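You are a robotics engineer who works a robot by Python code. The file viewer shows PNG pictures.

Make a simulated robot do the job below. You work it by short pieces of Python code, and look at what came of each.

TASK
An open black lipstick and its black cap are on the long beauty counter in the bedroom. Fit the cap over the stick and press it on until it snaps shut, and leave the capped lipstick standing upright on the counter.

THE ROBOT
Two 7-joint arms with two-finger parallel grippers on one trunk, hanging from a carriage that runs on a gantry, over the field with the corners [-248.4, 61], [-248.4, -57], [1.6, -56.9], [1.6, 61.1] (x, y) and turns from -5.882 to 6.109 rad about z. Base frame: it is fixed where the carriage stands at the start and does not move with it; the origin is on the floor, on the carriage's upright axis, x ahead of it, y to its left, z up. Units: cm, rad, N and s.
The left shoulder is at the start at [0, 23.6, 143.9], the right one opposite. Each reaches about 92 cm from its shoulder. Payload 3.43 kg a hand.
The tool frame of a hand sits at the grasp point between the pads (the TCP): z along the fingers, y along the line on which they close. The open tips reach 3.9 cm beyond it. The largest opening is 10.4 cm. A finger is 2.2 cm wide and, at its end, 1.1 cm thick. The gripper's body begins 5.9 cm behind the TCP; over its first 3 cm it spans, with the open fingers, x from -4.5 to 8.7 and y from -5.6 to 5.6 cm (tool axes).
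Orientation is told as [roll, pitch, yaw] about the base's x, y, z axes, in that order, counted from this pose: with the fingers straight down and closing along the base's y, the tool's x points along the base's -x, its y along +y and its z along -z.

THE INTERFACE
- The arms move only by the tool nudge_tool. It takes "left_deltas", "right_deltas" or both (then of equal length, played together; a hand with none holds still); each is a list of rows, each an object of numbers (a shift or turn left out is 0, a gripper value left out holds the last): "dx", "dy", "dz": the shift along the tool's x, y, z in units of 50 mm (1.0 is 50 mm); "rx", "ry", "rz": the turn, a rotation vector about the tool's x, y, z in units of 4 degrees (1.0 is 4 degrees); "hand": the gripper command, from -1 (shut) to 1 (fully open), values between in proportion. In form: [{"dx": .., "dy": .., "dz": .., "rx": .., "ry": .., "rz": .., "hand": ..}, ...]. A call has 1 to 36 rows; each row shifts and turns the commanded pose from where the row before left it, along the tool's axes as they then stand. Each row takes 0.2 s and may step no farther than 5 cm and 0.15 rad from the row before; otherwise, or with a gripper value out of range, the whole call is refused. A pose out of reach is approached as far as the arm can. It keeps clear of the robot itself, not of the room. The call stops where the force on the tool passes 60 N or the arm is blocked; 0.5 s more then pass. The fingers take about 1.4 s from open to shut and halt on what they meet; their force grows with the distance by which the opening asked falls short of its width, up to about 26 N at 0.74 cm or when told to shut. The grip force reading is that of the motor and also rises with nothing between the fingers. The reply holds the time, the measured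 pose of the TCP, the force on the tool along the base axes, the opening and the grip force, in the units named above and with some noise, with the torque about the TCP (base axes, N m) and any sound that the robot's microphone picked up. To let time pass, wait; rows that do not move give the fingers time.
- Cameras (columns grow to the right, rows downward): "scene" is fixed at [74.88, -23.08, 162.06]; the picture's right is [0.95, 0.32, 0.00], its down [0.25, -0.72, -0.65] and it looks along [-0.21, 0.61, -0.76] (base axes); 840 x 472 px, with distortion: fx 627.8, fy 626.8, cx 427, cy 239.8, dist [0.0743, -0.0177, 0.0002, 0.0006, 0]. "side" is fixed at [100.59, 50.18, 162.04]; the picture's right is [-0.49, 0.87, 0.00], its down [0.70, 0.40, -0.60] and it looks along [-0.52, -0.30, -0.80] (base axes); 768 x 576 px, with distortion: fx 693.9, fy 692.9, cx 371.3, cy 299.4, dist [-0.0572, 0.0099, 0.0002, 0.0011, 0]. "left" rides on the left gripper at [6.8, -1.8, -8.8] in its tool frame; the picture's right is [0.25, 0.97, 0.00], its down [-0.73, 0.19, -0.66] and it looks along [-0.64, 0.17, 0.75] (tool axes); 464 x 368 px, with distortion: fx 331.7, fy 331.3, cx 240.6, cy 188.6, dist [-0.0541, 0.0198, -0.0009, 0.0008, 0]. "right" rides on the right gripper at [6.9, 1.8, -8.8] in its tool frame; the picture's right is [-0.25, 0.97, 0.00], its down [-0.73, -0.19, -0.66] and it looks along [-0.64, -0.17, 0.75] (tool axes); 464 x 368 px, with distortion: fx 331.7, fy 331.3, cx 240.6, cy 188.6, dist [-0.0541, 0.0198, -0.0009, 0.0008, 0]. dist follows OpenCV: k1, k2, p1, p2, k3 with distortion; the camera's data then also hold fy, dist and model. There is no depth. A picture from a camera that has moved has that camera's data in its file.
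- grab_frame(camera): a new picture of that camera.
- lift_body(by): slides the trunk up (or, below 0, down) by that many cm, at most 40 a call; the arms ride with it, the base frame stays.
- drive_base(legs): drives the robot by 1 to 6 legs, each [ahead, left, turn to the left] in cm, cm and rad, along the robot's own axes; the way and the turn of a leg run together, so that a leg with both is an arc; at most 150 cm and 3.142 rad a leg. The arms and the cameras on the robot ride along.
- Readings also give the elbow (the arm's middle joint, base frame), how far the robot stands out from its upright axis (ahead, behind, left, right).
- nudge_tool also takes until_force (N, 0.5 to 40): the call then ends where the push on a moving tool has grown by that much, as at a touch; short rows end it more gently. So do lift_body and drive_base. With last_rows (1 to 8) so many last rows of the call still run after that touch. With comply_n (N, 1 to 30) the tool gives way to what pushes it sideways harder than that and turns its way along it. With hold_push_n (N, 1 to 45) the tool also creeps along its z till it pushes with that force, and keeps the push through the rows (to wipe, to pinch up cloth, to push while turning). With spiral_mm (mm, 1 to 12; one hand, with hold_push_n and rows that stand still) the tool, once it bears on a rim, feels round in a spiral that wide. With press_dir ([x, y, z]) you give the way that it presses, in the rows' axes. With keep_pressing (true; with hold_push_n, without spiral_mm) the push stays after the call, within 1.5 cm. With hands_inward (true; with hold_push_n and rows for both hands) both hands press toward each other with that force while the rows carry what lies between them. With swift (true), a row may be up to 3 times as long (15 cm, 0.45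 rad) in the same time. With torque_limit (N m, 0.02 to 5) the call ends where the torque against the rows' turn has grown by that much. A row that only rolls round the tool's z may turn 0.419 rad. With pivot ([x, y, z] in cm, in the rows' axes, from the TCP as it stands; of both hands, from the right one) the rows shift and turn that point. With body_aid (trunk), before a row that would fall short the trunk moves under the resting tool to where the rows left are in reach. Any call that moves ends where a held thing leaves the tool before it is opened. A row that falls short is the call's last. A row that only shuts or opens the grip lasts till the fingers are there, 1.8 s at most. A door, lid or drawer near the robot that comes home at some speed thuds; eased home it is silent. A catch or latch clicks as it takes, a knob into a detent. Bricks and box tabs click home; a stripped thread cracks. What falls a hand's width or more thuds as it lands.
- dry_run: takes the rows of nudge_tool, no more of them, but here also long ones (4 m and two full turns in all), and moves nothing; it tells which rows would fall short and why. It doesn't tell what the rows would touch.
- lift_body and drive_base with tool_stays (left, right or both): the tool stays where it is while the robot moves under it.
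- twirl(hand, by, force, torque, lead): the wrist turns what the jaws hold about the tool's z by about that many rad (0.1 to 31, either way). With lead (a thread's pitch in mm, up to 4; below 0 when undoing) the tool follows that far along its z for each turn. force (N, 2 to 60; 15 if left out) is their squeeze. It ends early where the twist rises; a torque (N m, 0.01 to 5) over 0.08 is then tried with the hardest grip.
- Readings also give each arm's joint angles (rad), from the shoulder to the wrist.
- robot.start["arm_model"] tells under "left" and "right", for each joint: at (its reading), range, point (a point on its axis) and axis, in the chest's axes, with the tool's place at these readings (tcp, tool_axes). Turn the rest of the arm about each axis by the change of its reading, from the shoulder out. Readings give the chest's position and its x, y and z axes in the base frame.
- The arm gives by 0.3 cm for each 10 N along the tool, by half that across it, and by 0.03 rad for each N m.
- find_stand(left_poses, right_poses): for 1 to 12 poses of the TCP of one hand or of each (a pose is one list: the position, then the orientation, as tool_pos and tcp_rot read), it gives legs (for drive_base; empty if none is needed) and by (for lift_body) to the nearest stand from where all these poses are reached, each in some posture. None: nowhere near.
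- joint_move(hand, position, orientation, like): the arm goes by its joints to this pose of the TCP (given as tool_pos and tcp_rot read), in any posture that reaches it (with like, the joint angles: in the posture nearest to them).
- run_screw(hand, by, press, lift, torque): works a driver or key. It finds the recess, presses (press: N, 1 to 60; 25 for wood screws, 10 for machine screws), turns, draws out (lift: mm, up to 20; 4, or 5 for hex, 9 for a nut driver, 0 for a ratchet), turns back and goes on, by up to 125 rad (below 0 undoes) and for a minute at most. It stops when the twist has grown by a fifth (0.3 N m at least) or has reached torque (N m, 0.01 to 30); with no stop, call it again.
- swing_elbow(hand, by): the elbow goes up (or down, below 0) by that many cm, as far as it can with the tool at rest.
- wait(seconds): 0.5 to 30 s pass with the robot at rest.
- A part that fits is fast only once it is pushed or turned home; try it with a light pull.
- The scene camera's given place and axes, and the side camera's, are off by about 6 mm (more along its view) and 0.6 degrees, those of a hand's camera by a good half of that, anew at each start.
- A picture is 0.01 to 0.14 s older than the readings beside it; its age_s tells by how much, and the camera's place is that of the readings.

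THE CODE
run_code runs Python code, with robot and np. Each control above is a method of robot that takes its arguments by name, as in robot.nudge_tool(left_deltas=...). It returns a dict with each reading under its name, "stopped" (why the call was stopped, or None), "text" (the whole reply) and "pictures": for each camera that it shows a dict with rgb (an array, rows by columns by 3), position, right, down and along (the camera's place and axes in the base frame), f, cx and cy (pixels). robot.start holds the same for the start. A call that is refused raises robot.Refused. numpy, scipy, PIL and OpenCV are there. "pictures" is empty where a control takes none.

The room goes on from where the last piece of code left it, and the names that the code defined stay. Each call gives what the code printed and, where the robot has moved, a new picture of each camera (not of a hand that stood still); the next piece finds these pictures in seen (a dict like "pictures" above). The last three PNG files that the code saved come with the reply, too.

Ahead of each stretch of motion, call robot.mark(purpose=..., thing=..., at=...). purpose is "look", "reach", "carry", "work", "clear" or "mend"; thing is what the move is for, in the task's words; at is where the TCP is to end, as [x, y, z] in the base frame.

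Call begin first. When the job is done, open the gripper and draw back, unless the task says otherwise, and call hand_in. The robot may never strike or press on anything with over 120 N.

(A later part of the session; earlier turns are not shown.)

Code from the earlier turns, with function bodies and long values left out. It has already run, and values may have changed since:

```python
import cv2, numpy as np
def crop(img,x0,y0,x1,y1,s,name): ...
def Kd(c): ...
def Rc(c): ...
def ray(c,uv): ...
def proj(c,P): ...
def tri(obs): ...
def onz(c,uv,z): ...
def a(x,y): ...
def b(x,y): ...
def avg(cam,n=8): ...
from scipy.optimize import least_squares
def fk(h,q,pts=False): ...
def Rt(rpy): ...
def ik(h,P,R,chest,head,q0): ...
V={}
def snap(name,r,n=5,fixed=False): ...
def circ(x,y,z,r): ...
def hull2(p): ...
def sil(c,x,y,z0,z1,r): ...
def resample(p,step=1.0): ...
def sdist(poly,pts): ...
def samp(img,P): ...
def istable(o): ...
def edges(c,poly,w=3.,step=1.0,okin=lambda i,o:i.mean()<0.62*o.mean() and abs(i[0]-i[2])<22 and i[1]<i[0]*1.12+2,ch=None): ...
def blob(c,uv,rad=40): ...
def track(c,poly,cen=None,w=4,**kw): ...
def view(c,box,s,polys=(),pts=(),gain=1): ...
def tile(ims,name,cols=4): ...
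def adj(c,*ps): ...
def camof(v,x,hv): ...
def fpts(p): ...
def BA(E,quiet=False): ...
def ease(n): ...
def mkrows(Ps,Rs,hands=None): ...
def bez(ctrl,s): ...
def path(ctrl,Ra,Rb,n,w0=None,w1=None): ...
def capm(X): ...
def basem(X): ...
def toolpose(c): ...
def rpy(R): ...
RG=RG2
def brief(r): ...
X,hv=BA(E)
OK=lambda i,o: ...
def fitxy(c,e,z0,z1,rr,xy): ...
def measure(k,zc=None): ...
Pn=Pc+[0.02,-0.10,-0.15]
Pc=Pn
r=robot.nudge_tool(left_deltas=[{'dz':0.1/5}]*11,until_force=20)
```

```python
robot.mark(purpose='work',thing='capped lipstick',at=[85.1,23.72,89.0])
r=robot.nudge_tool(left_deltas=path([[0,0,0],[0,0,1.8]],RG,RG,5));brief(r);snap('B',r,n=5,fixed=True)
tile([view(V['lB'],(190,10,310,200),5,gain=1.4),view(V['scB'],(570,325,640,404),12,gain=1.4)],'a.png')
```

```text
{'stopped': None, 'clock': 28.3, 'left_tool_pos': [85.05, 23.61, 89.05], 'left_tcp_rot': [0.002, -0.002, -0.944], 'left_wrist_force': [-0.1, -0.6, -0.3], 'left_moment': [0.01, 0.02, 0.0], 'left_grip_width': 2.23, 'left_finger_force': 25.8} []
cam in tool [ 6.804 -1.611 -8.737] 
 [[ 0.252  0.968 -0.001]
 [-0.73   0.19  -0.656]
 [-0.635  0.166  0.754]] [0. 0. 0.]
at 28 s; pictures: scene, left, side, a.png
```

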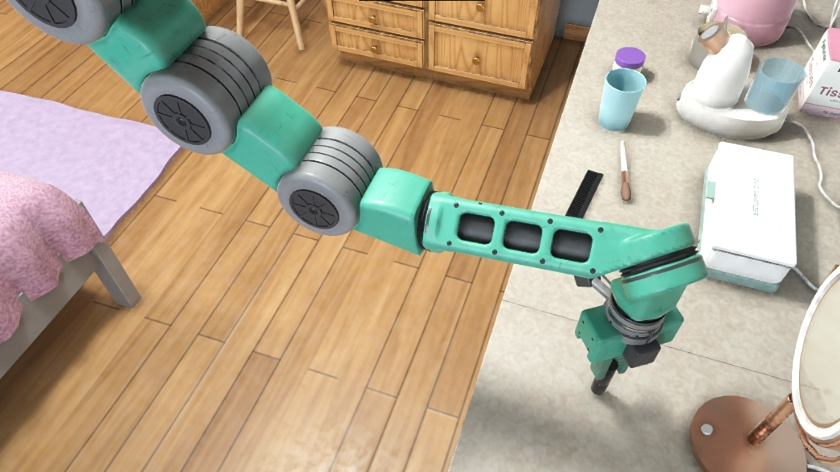

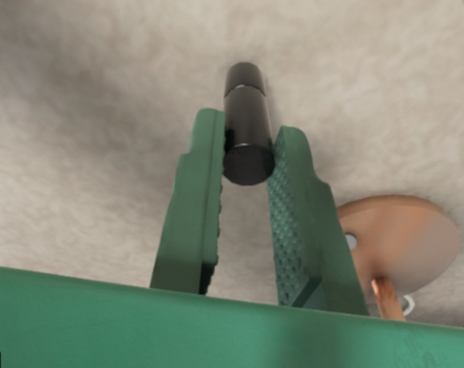

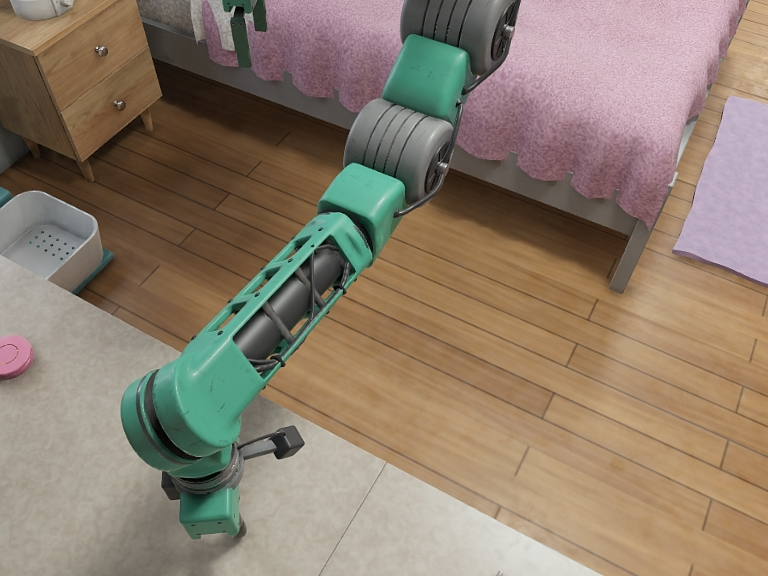

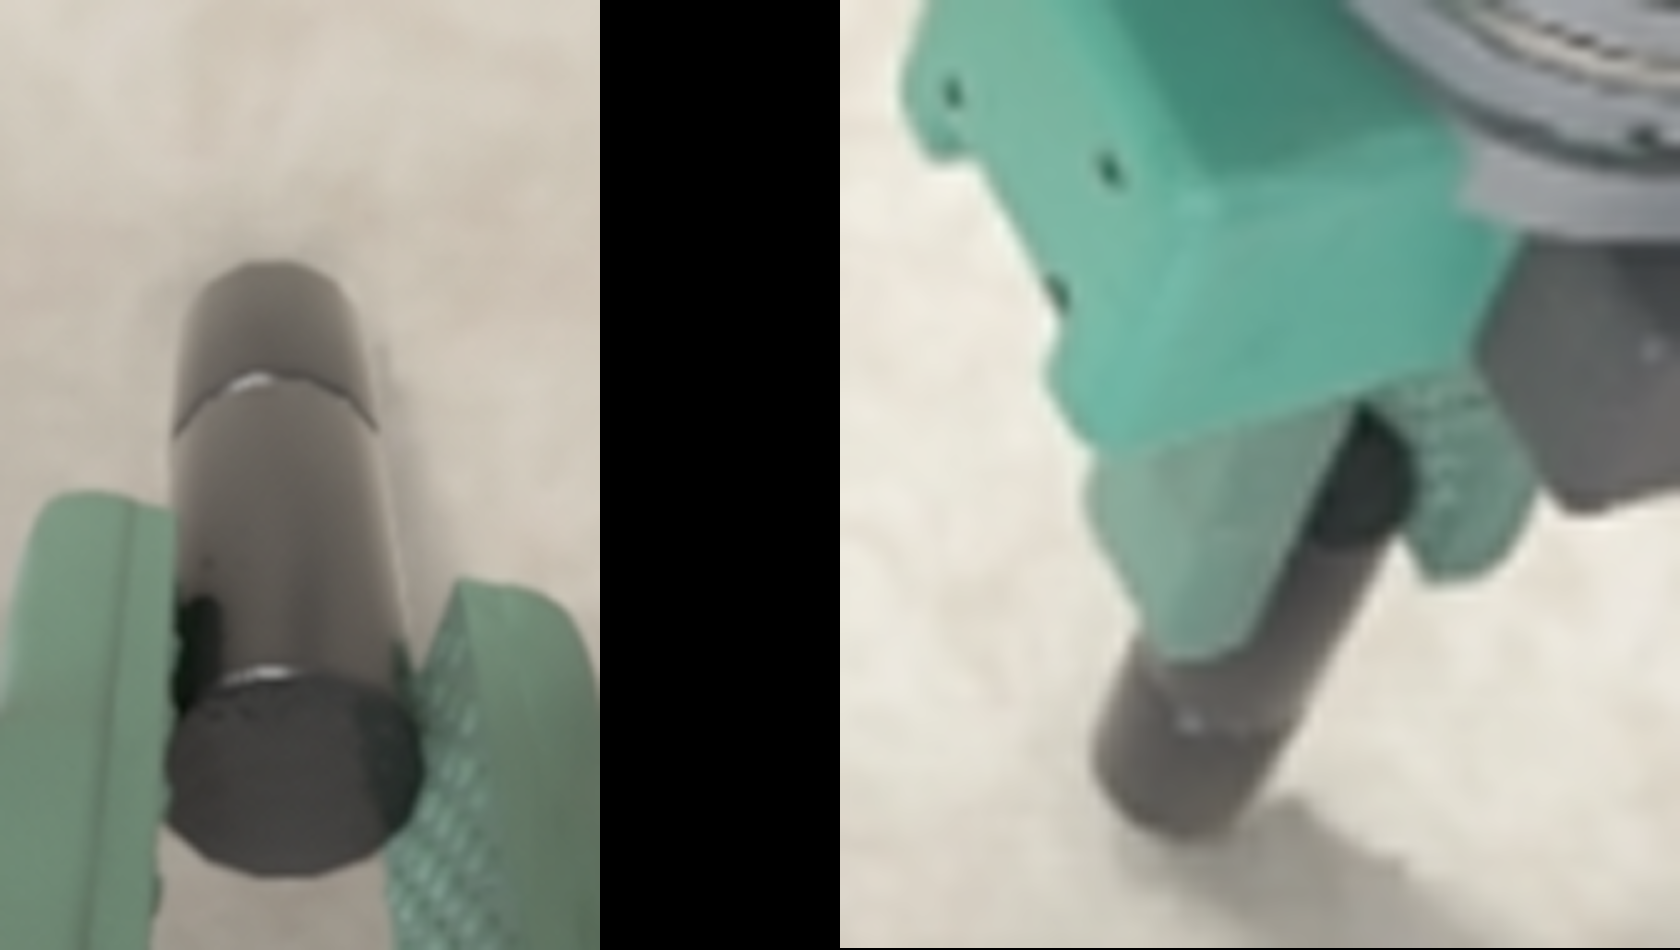

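```python
robot.mark(purpose='carry',thing='capped lipstick',at=[85.1,23.7,88.2])
r=robot.nudge_tool(left_deltas=[{'dz':0.2/5}]*3+[{'dz':0.08/5}]*7,until_force=2.5);brief(r);snap('C',r,n=4,fixed=True)
tile([view(V['lC'],(190,10,310,200),5,gain=1.4),view(V['scC'],(570,325,640,404),12,gain=1.4)],'a.png')
```

```text
{'stopped': "stopped in row 10 (left hand): the force on the tool changed by as much as was asked; the commanded pose now lies on the row's line, as far along as the tool got", 'clock': 30.9, 'left_tool_pos': [85.15, 23.76, 88.25], 'left_tcp_rot': [0.004, -0.002, -0.944], 'left_wrist_force': [-0.7, -0.2, 0.5], 'left_moment': [0.02, -0.01, 0.0], 'left_grip_width': 2.23, 'left_finger_force': 25.7} ["stopped in row 10 (left hand): the force on the tool changed by as much as was asked; the commanded pose now lies on the row's line, as far along as the tool got"]
cam in tool [ 6.764 -1.845 -8.711] 
 [[ 0.25   0.968  0.   ]
 [-0.731  0.189 -0.656]
 [-0.635  0.164  0.755]] [0. 0. 0.]
at 31 s; pictures: scene, left, side, a.png
```

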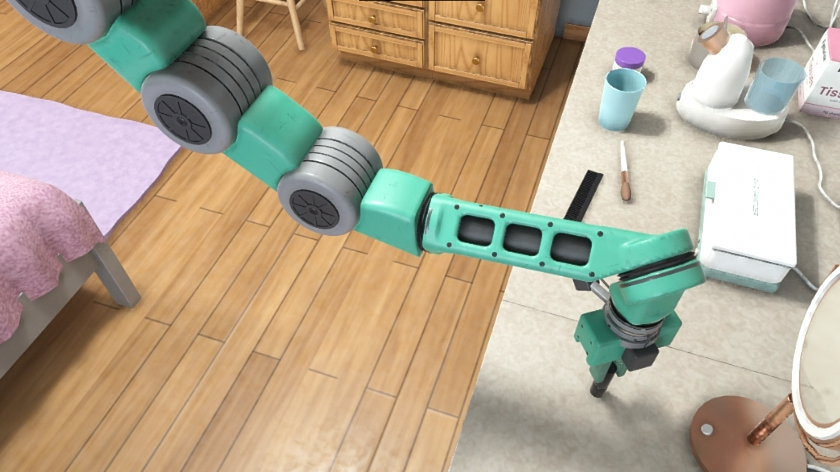

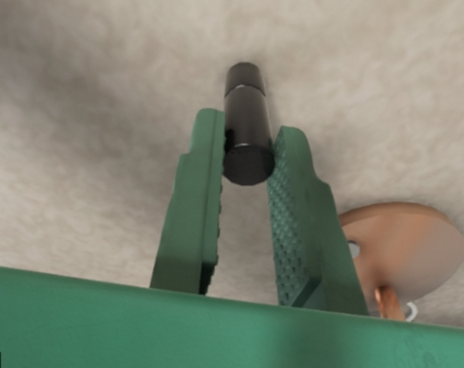

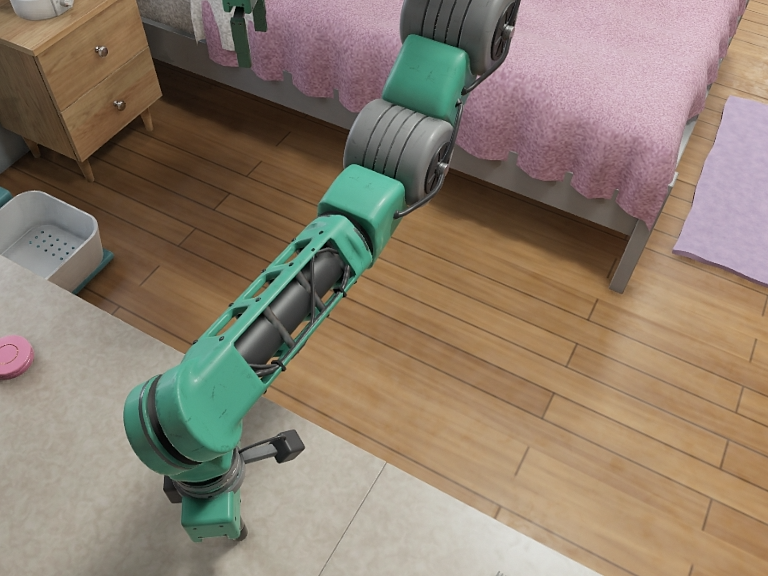

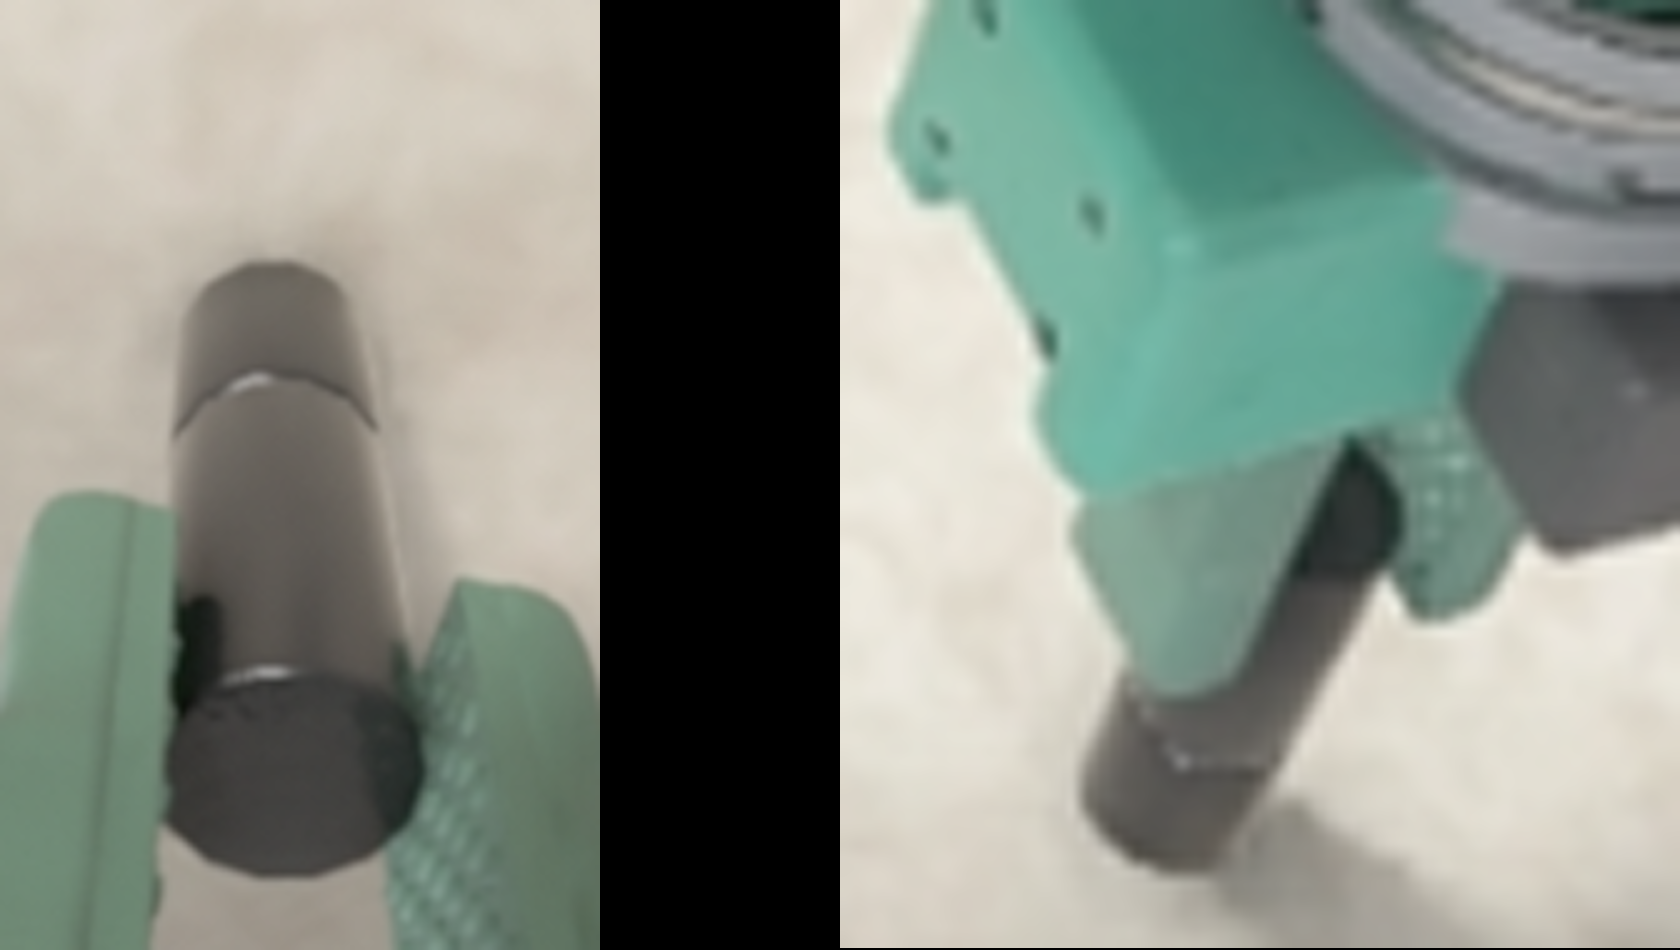

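```python
Pc=np.array([85.1,23.72,88.25]);Pn=np.array([73,27,99.])
rows=path([Pc,Pc+[0,0,6],Pc+[0,0,10],Pn],RG,RG,10,4.6,10.4)
print(robot.dry_run(left_deltas=rows)['text'])
robot.mark(purpose='clear',thing='capped lipstick',at=Pn.tolist())
r=robot.nudge_tool(left_deltas=[{'hand':4.6/5.2-1}]);brief(r)
if r['left_grip_width']>3.8:
    r=robot.nudge_tool(left_deltas=rows);brief(r)
snap('D',r,n=5,fixed=True)
ims=[]
for c,s,h in((adj(V['lD'],X[21:27]),6,55),(camof('scD',X,hv),12,27),(camof('sdD',X,hv),12,27)):
    p=sil(c,X[2],X[3],X[4],X[4]+X[5]+X[7],X[6]);m=(p.max(0)+p.min(0))/2
    ims.append(view(c,np.r_[m-[h*.7,h],m+[h*.7,h]],s,[p],gain=1.6))
tile(ims,'a.png')
```

```text
every row is in reach
{'stopped': None, 'clock': 31.8, 'left_tool_pos': [85.15, 23.76, 88.25], 'left_tcp_rot': [0.004, -0.002, -0.944], 'left_wrist_force': [-1.0, -0.7, 0.3], 'left_moment': [-0.01, 0.0, 0.03], 'left_grip_width': 4.55, 'left_finger_force': 0.1} []
{'stopped': None, 'clock': 34.3, 'left_tool_pos': [73.01, 26.95, 99.02], 'left_tcp_rot': [0.0, -0.001, -0.943], 'left_wrist_force': [1.1, 0.7, -0.7], 'left_moment': [-0.02, 0.0, -0.04], 'left_grip_width': 10.15, 'left_finger_force': 0.0} []
cam in tool [ 6.787 -1.703 -8.777] 
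 [[ 0.251  0.968 -0.001]
 [-0.731  0.189 -0.656]
 [-0.635  0.166  0.755]] [0. 0. 0.]
at 34 s; pictures: scene, left, side, a.png
```

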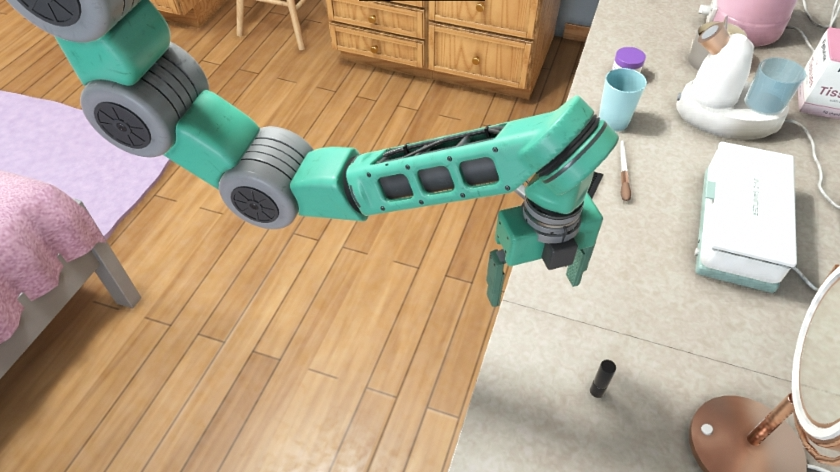

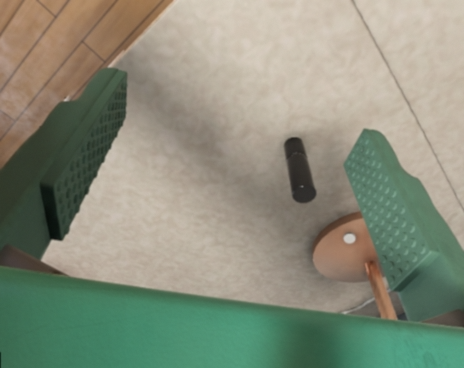

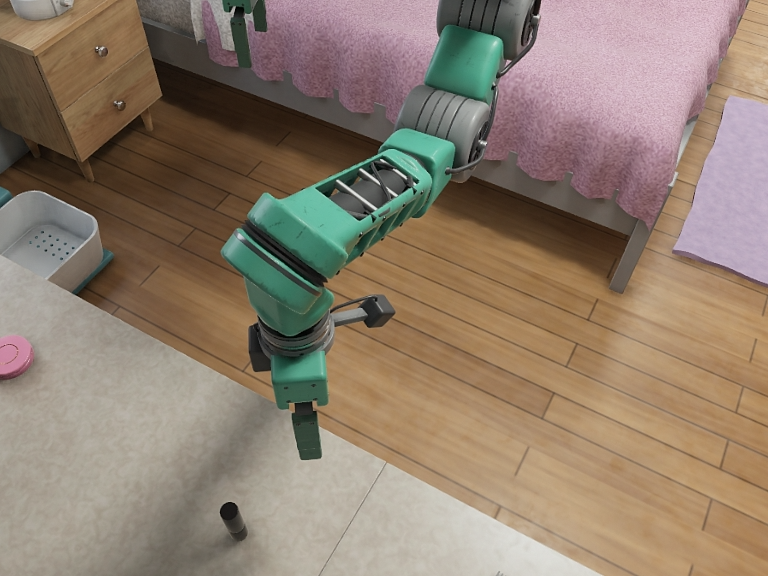

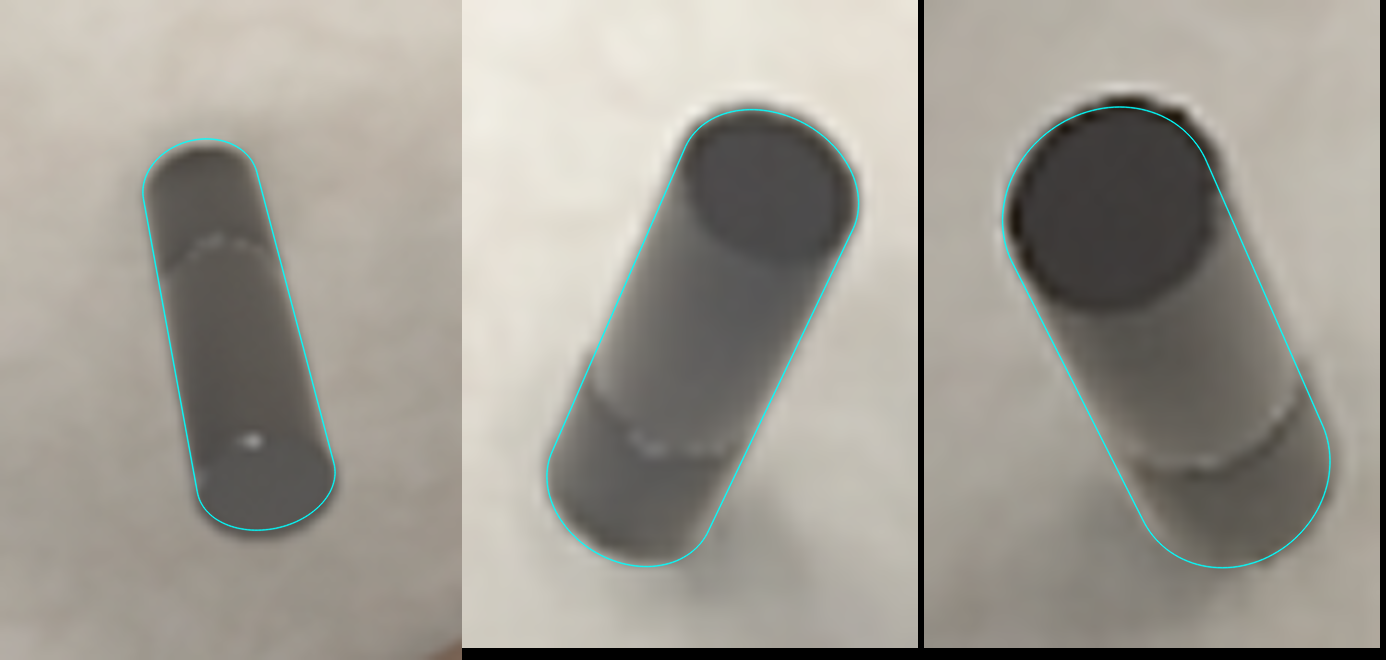

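```python
cs=[adj(V['lD'],X[21:27]),camof('scD',X,hv),camof('sdD',X,hv)]
es=[track(c,sil(c,X[2],X[3],X[4],X[4]+X[5]+X[7],X[6]),w=4,okin=OK) for c in cs]
def f(p):
    out=[]
    for i,(c,e) in enumerate(zip(cs,es)):
        poly=hull2(proj(c,np.r_[circ(p[0],p[1],X[4],X[6]),circ(p[0]+p[3],p[1]+p[4],X[4]+p[2],X[6])]))+(p[5:7] if i==0 else 0)
        out.append(sdist(poly,e))
    return np.concatenate(out)
s=least_squares(f,[X[2],X[3],7.3,0,0,0,0],loss='soft_l1',f_scale=.4)
print(s.x,'parts sum',X[5]+X[7],'lean deg',np.degrees(np.hypot(*s.x[3:5])/s.x[2]))
tile([view(V[k],(218,70,272,110),10,gain=1.4) for k in('l9','lA','lB','lC')],'a.png',cols=2)
```

```text
[84.973 23.825  7.388 -0.005 -0.039 -0.08   1.551] parts sum 7.304360299291027 lean deg 0.3077550581104678
at 34 s; pictures: a.png
```

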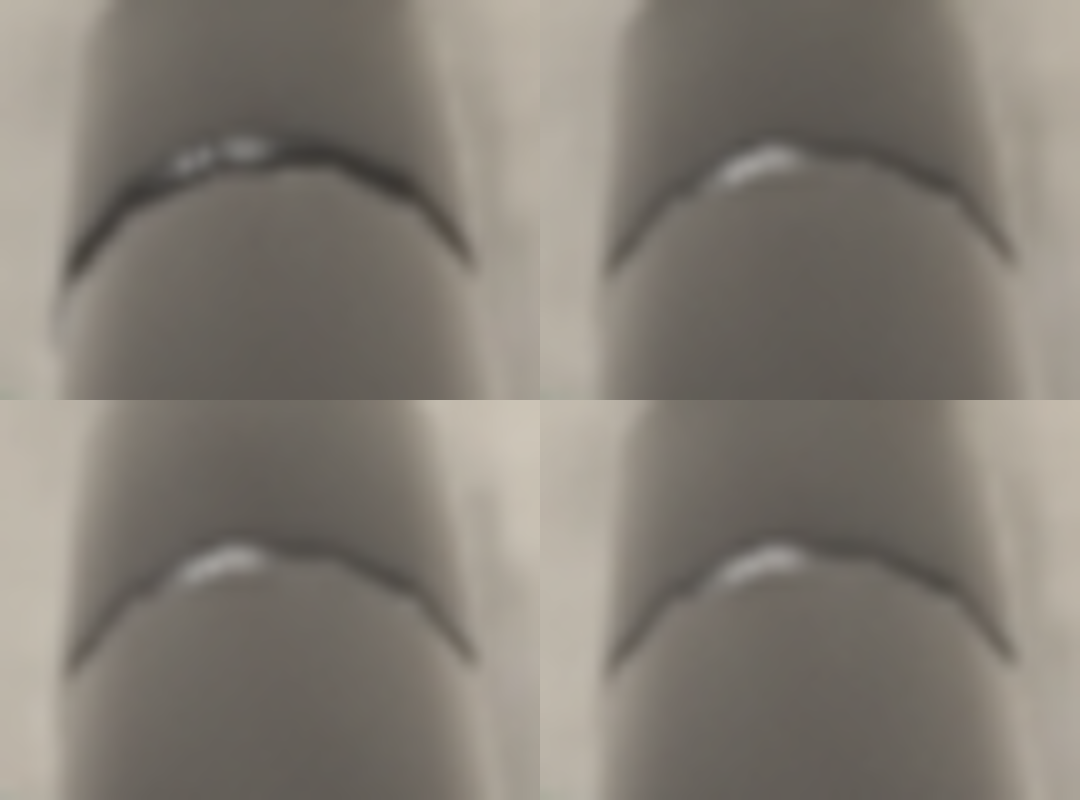

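Request:
hand_in()

```text
Handed in.
```

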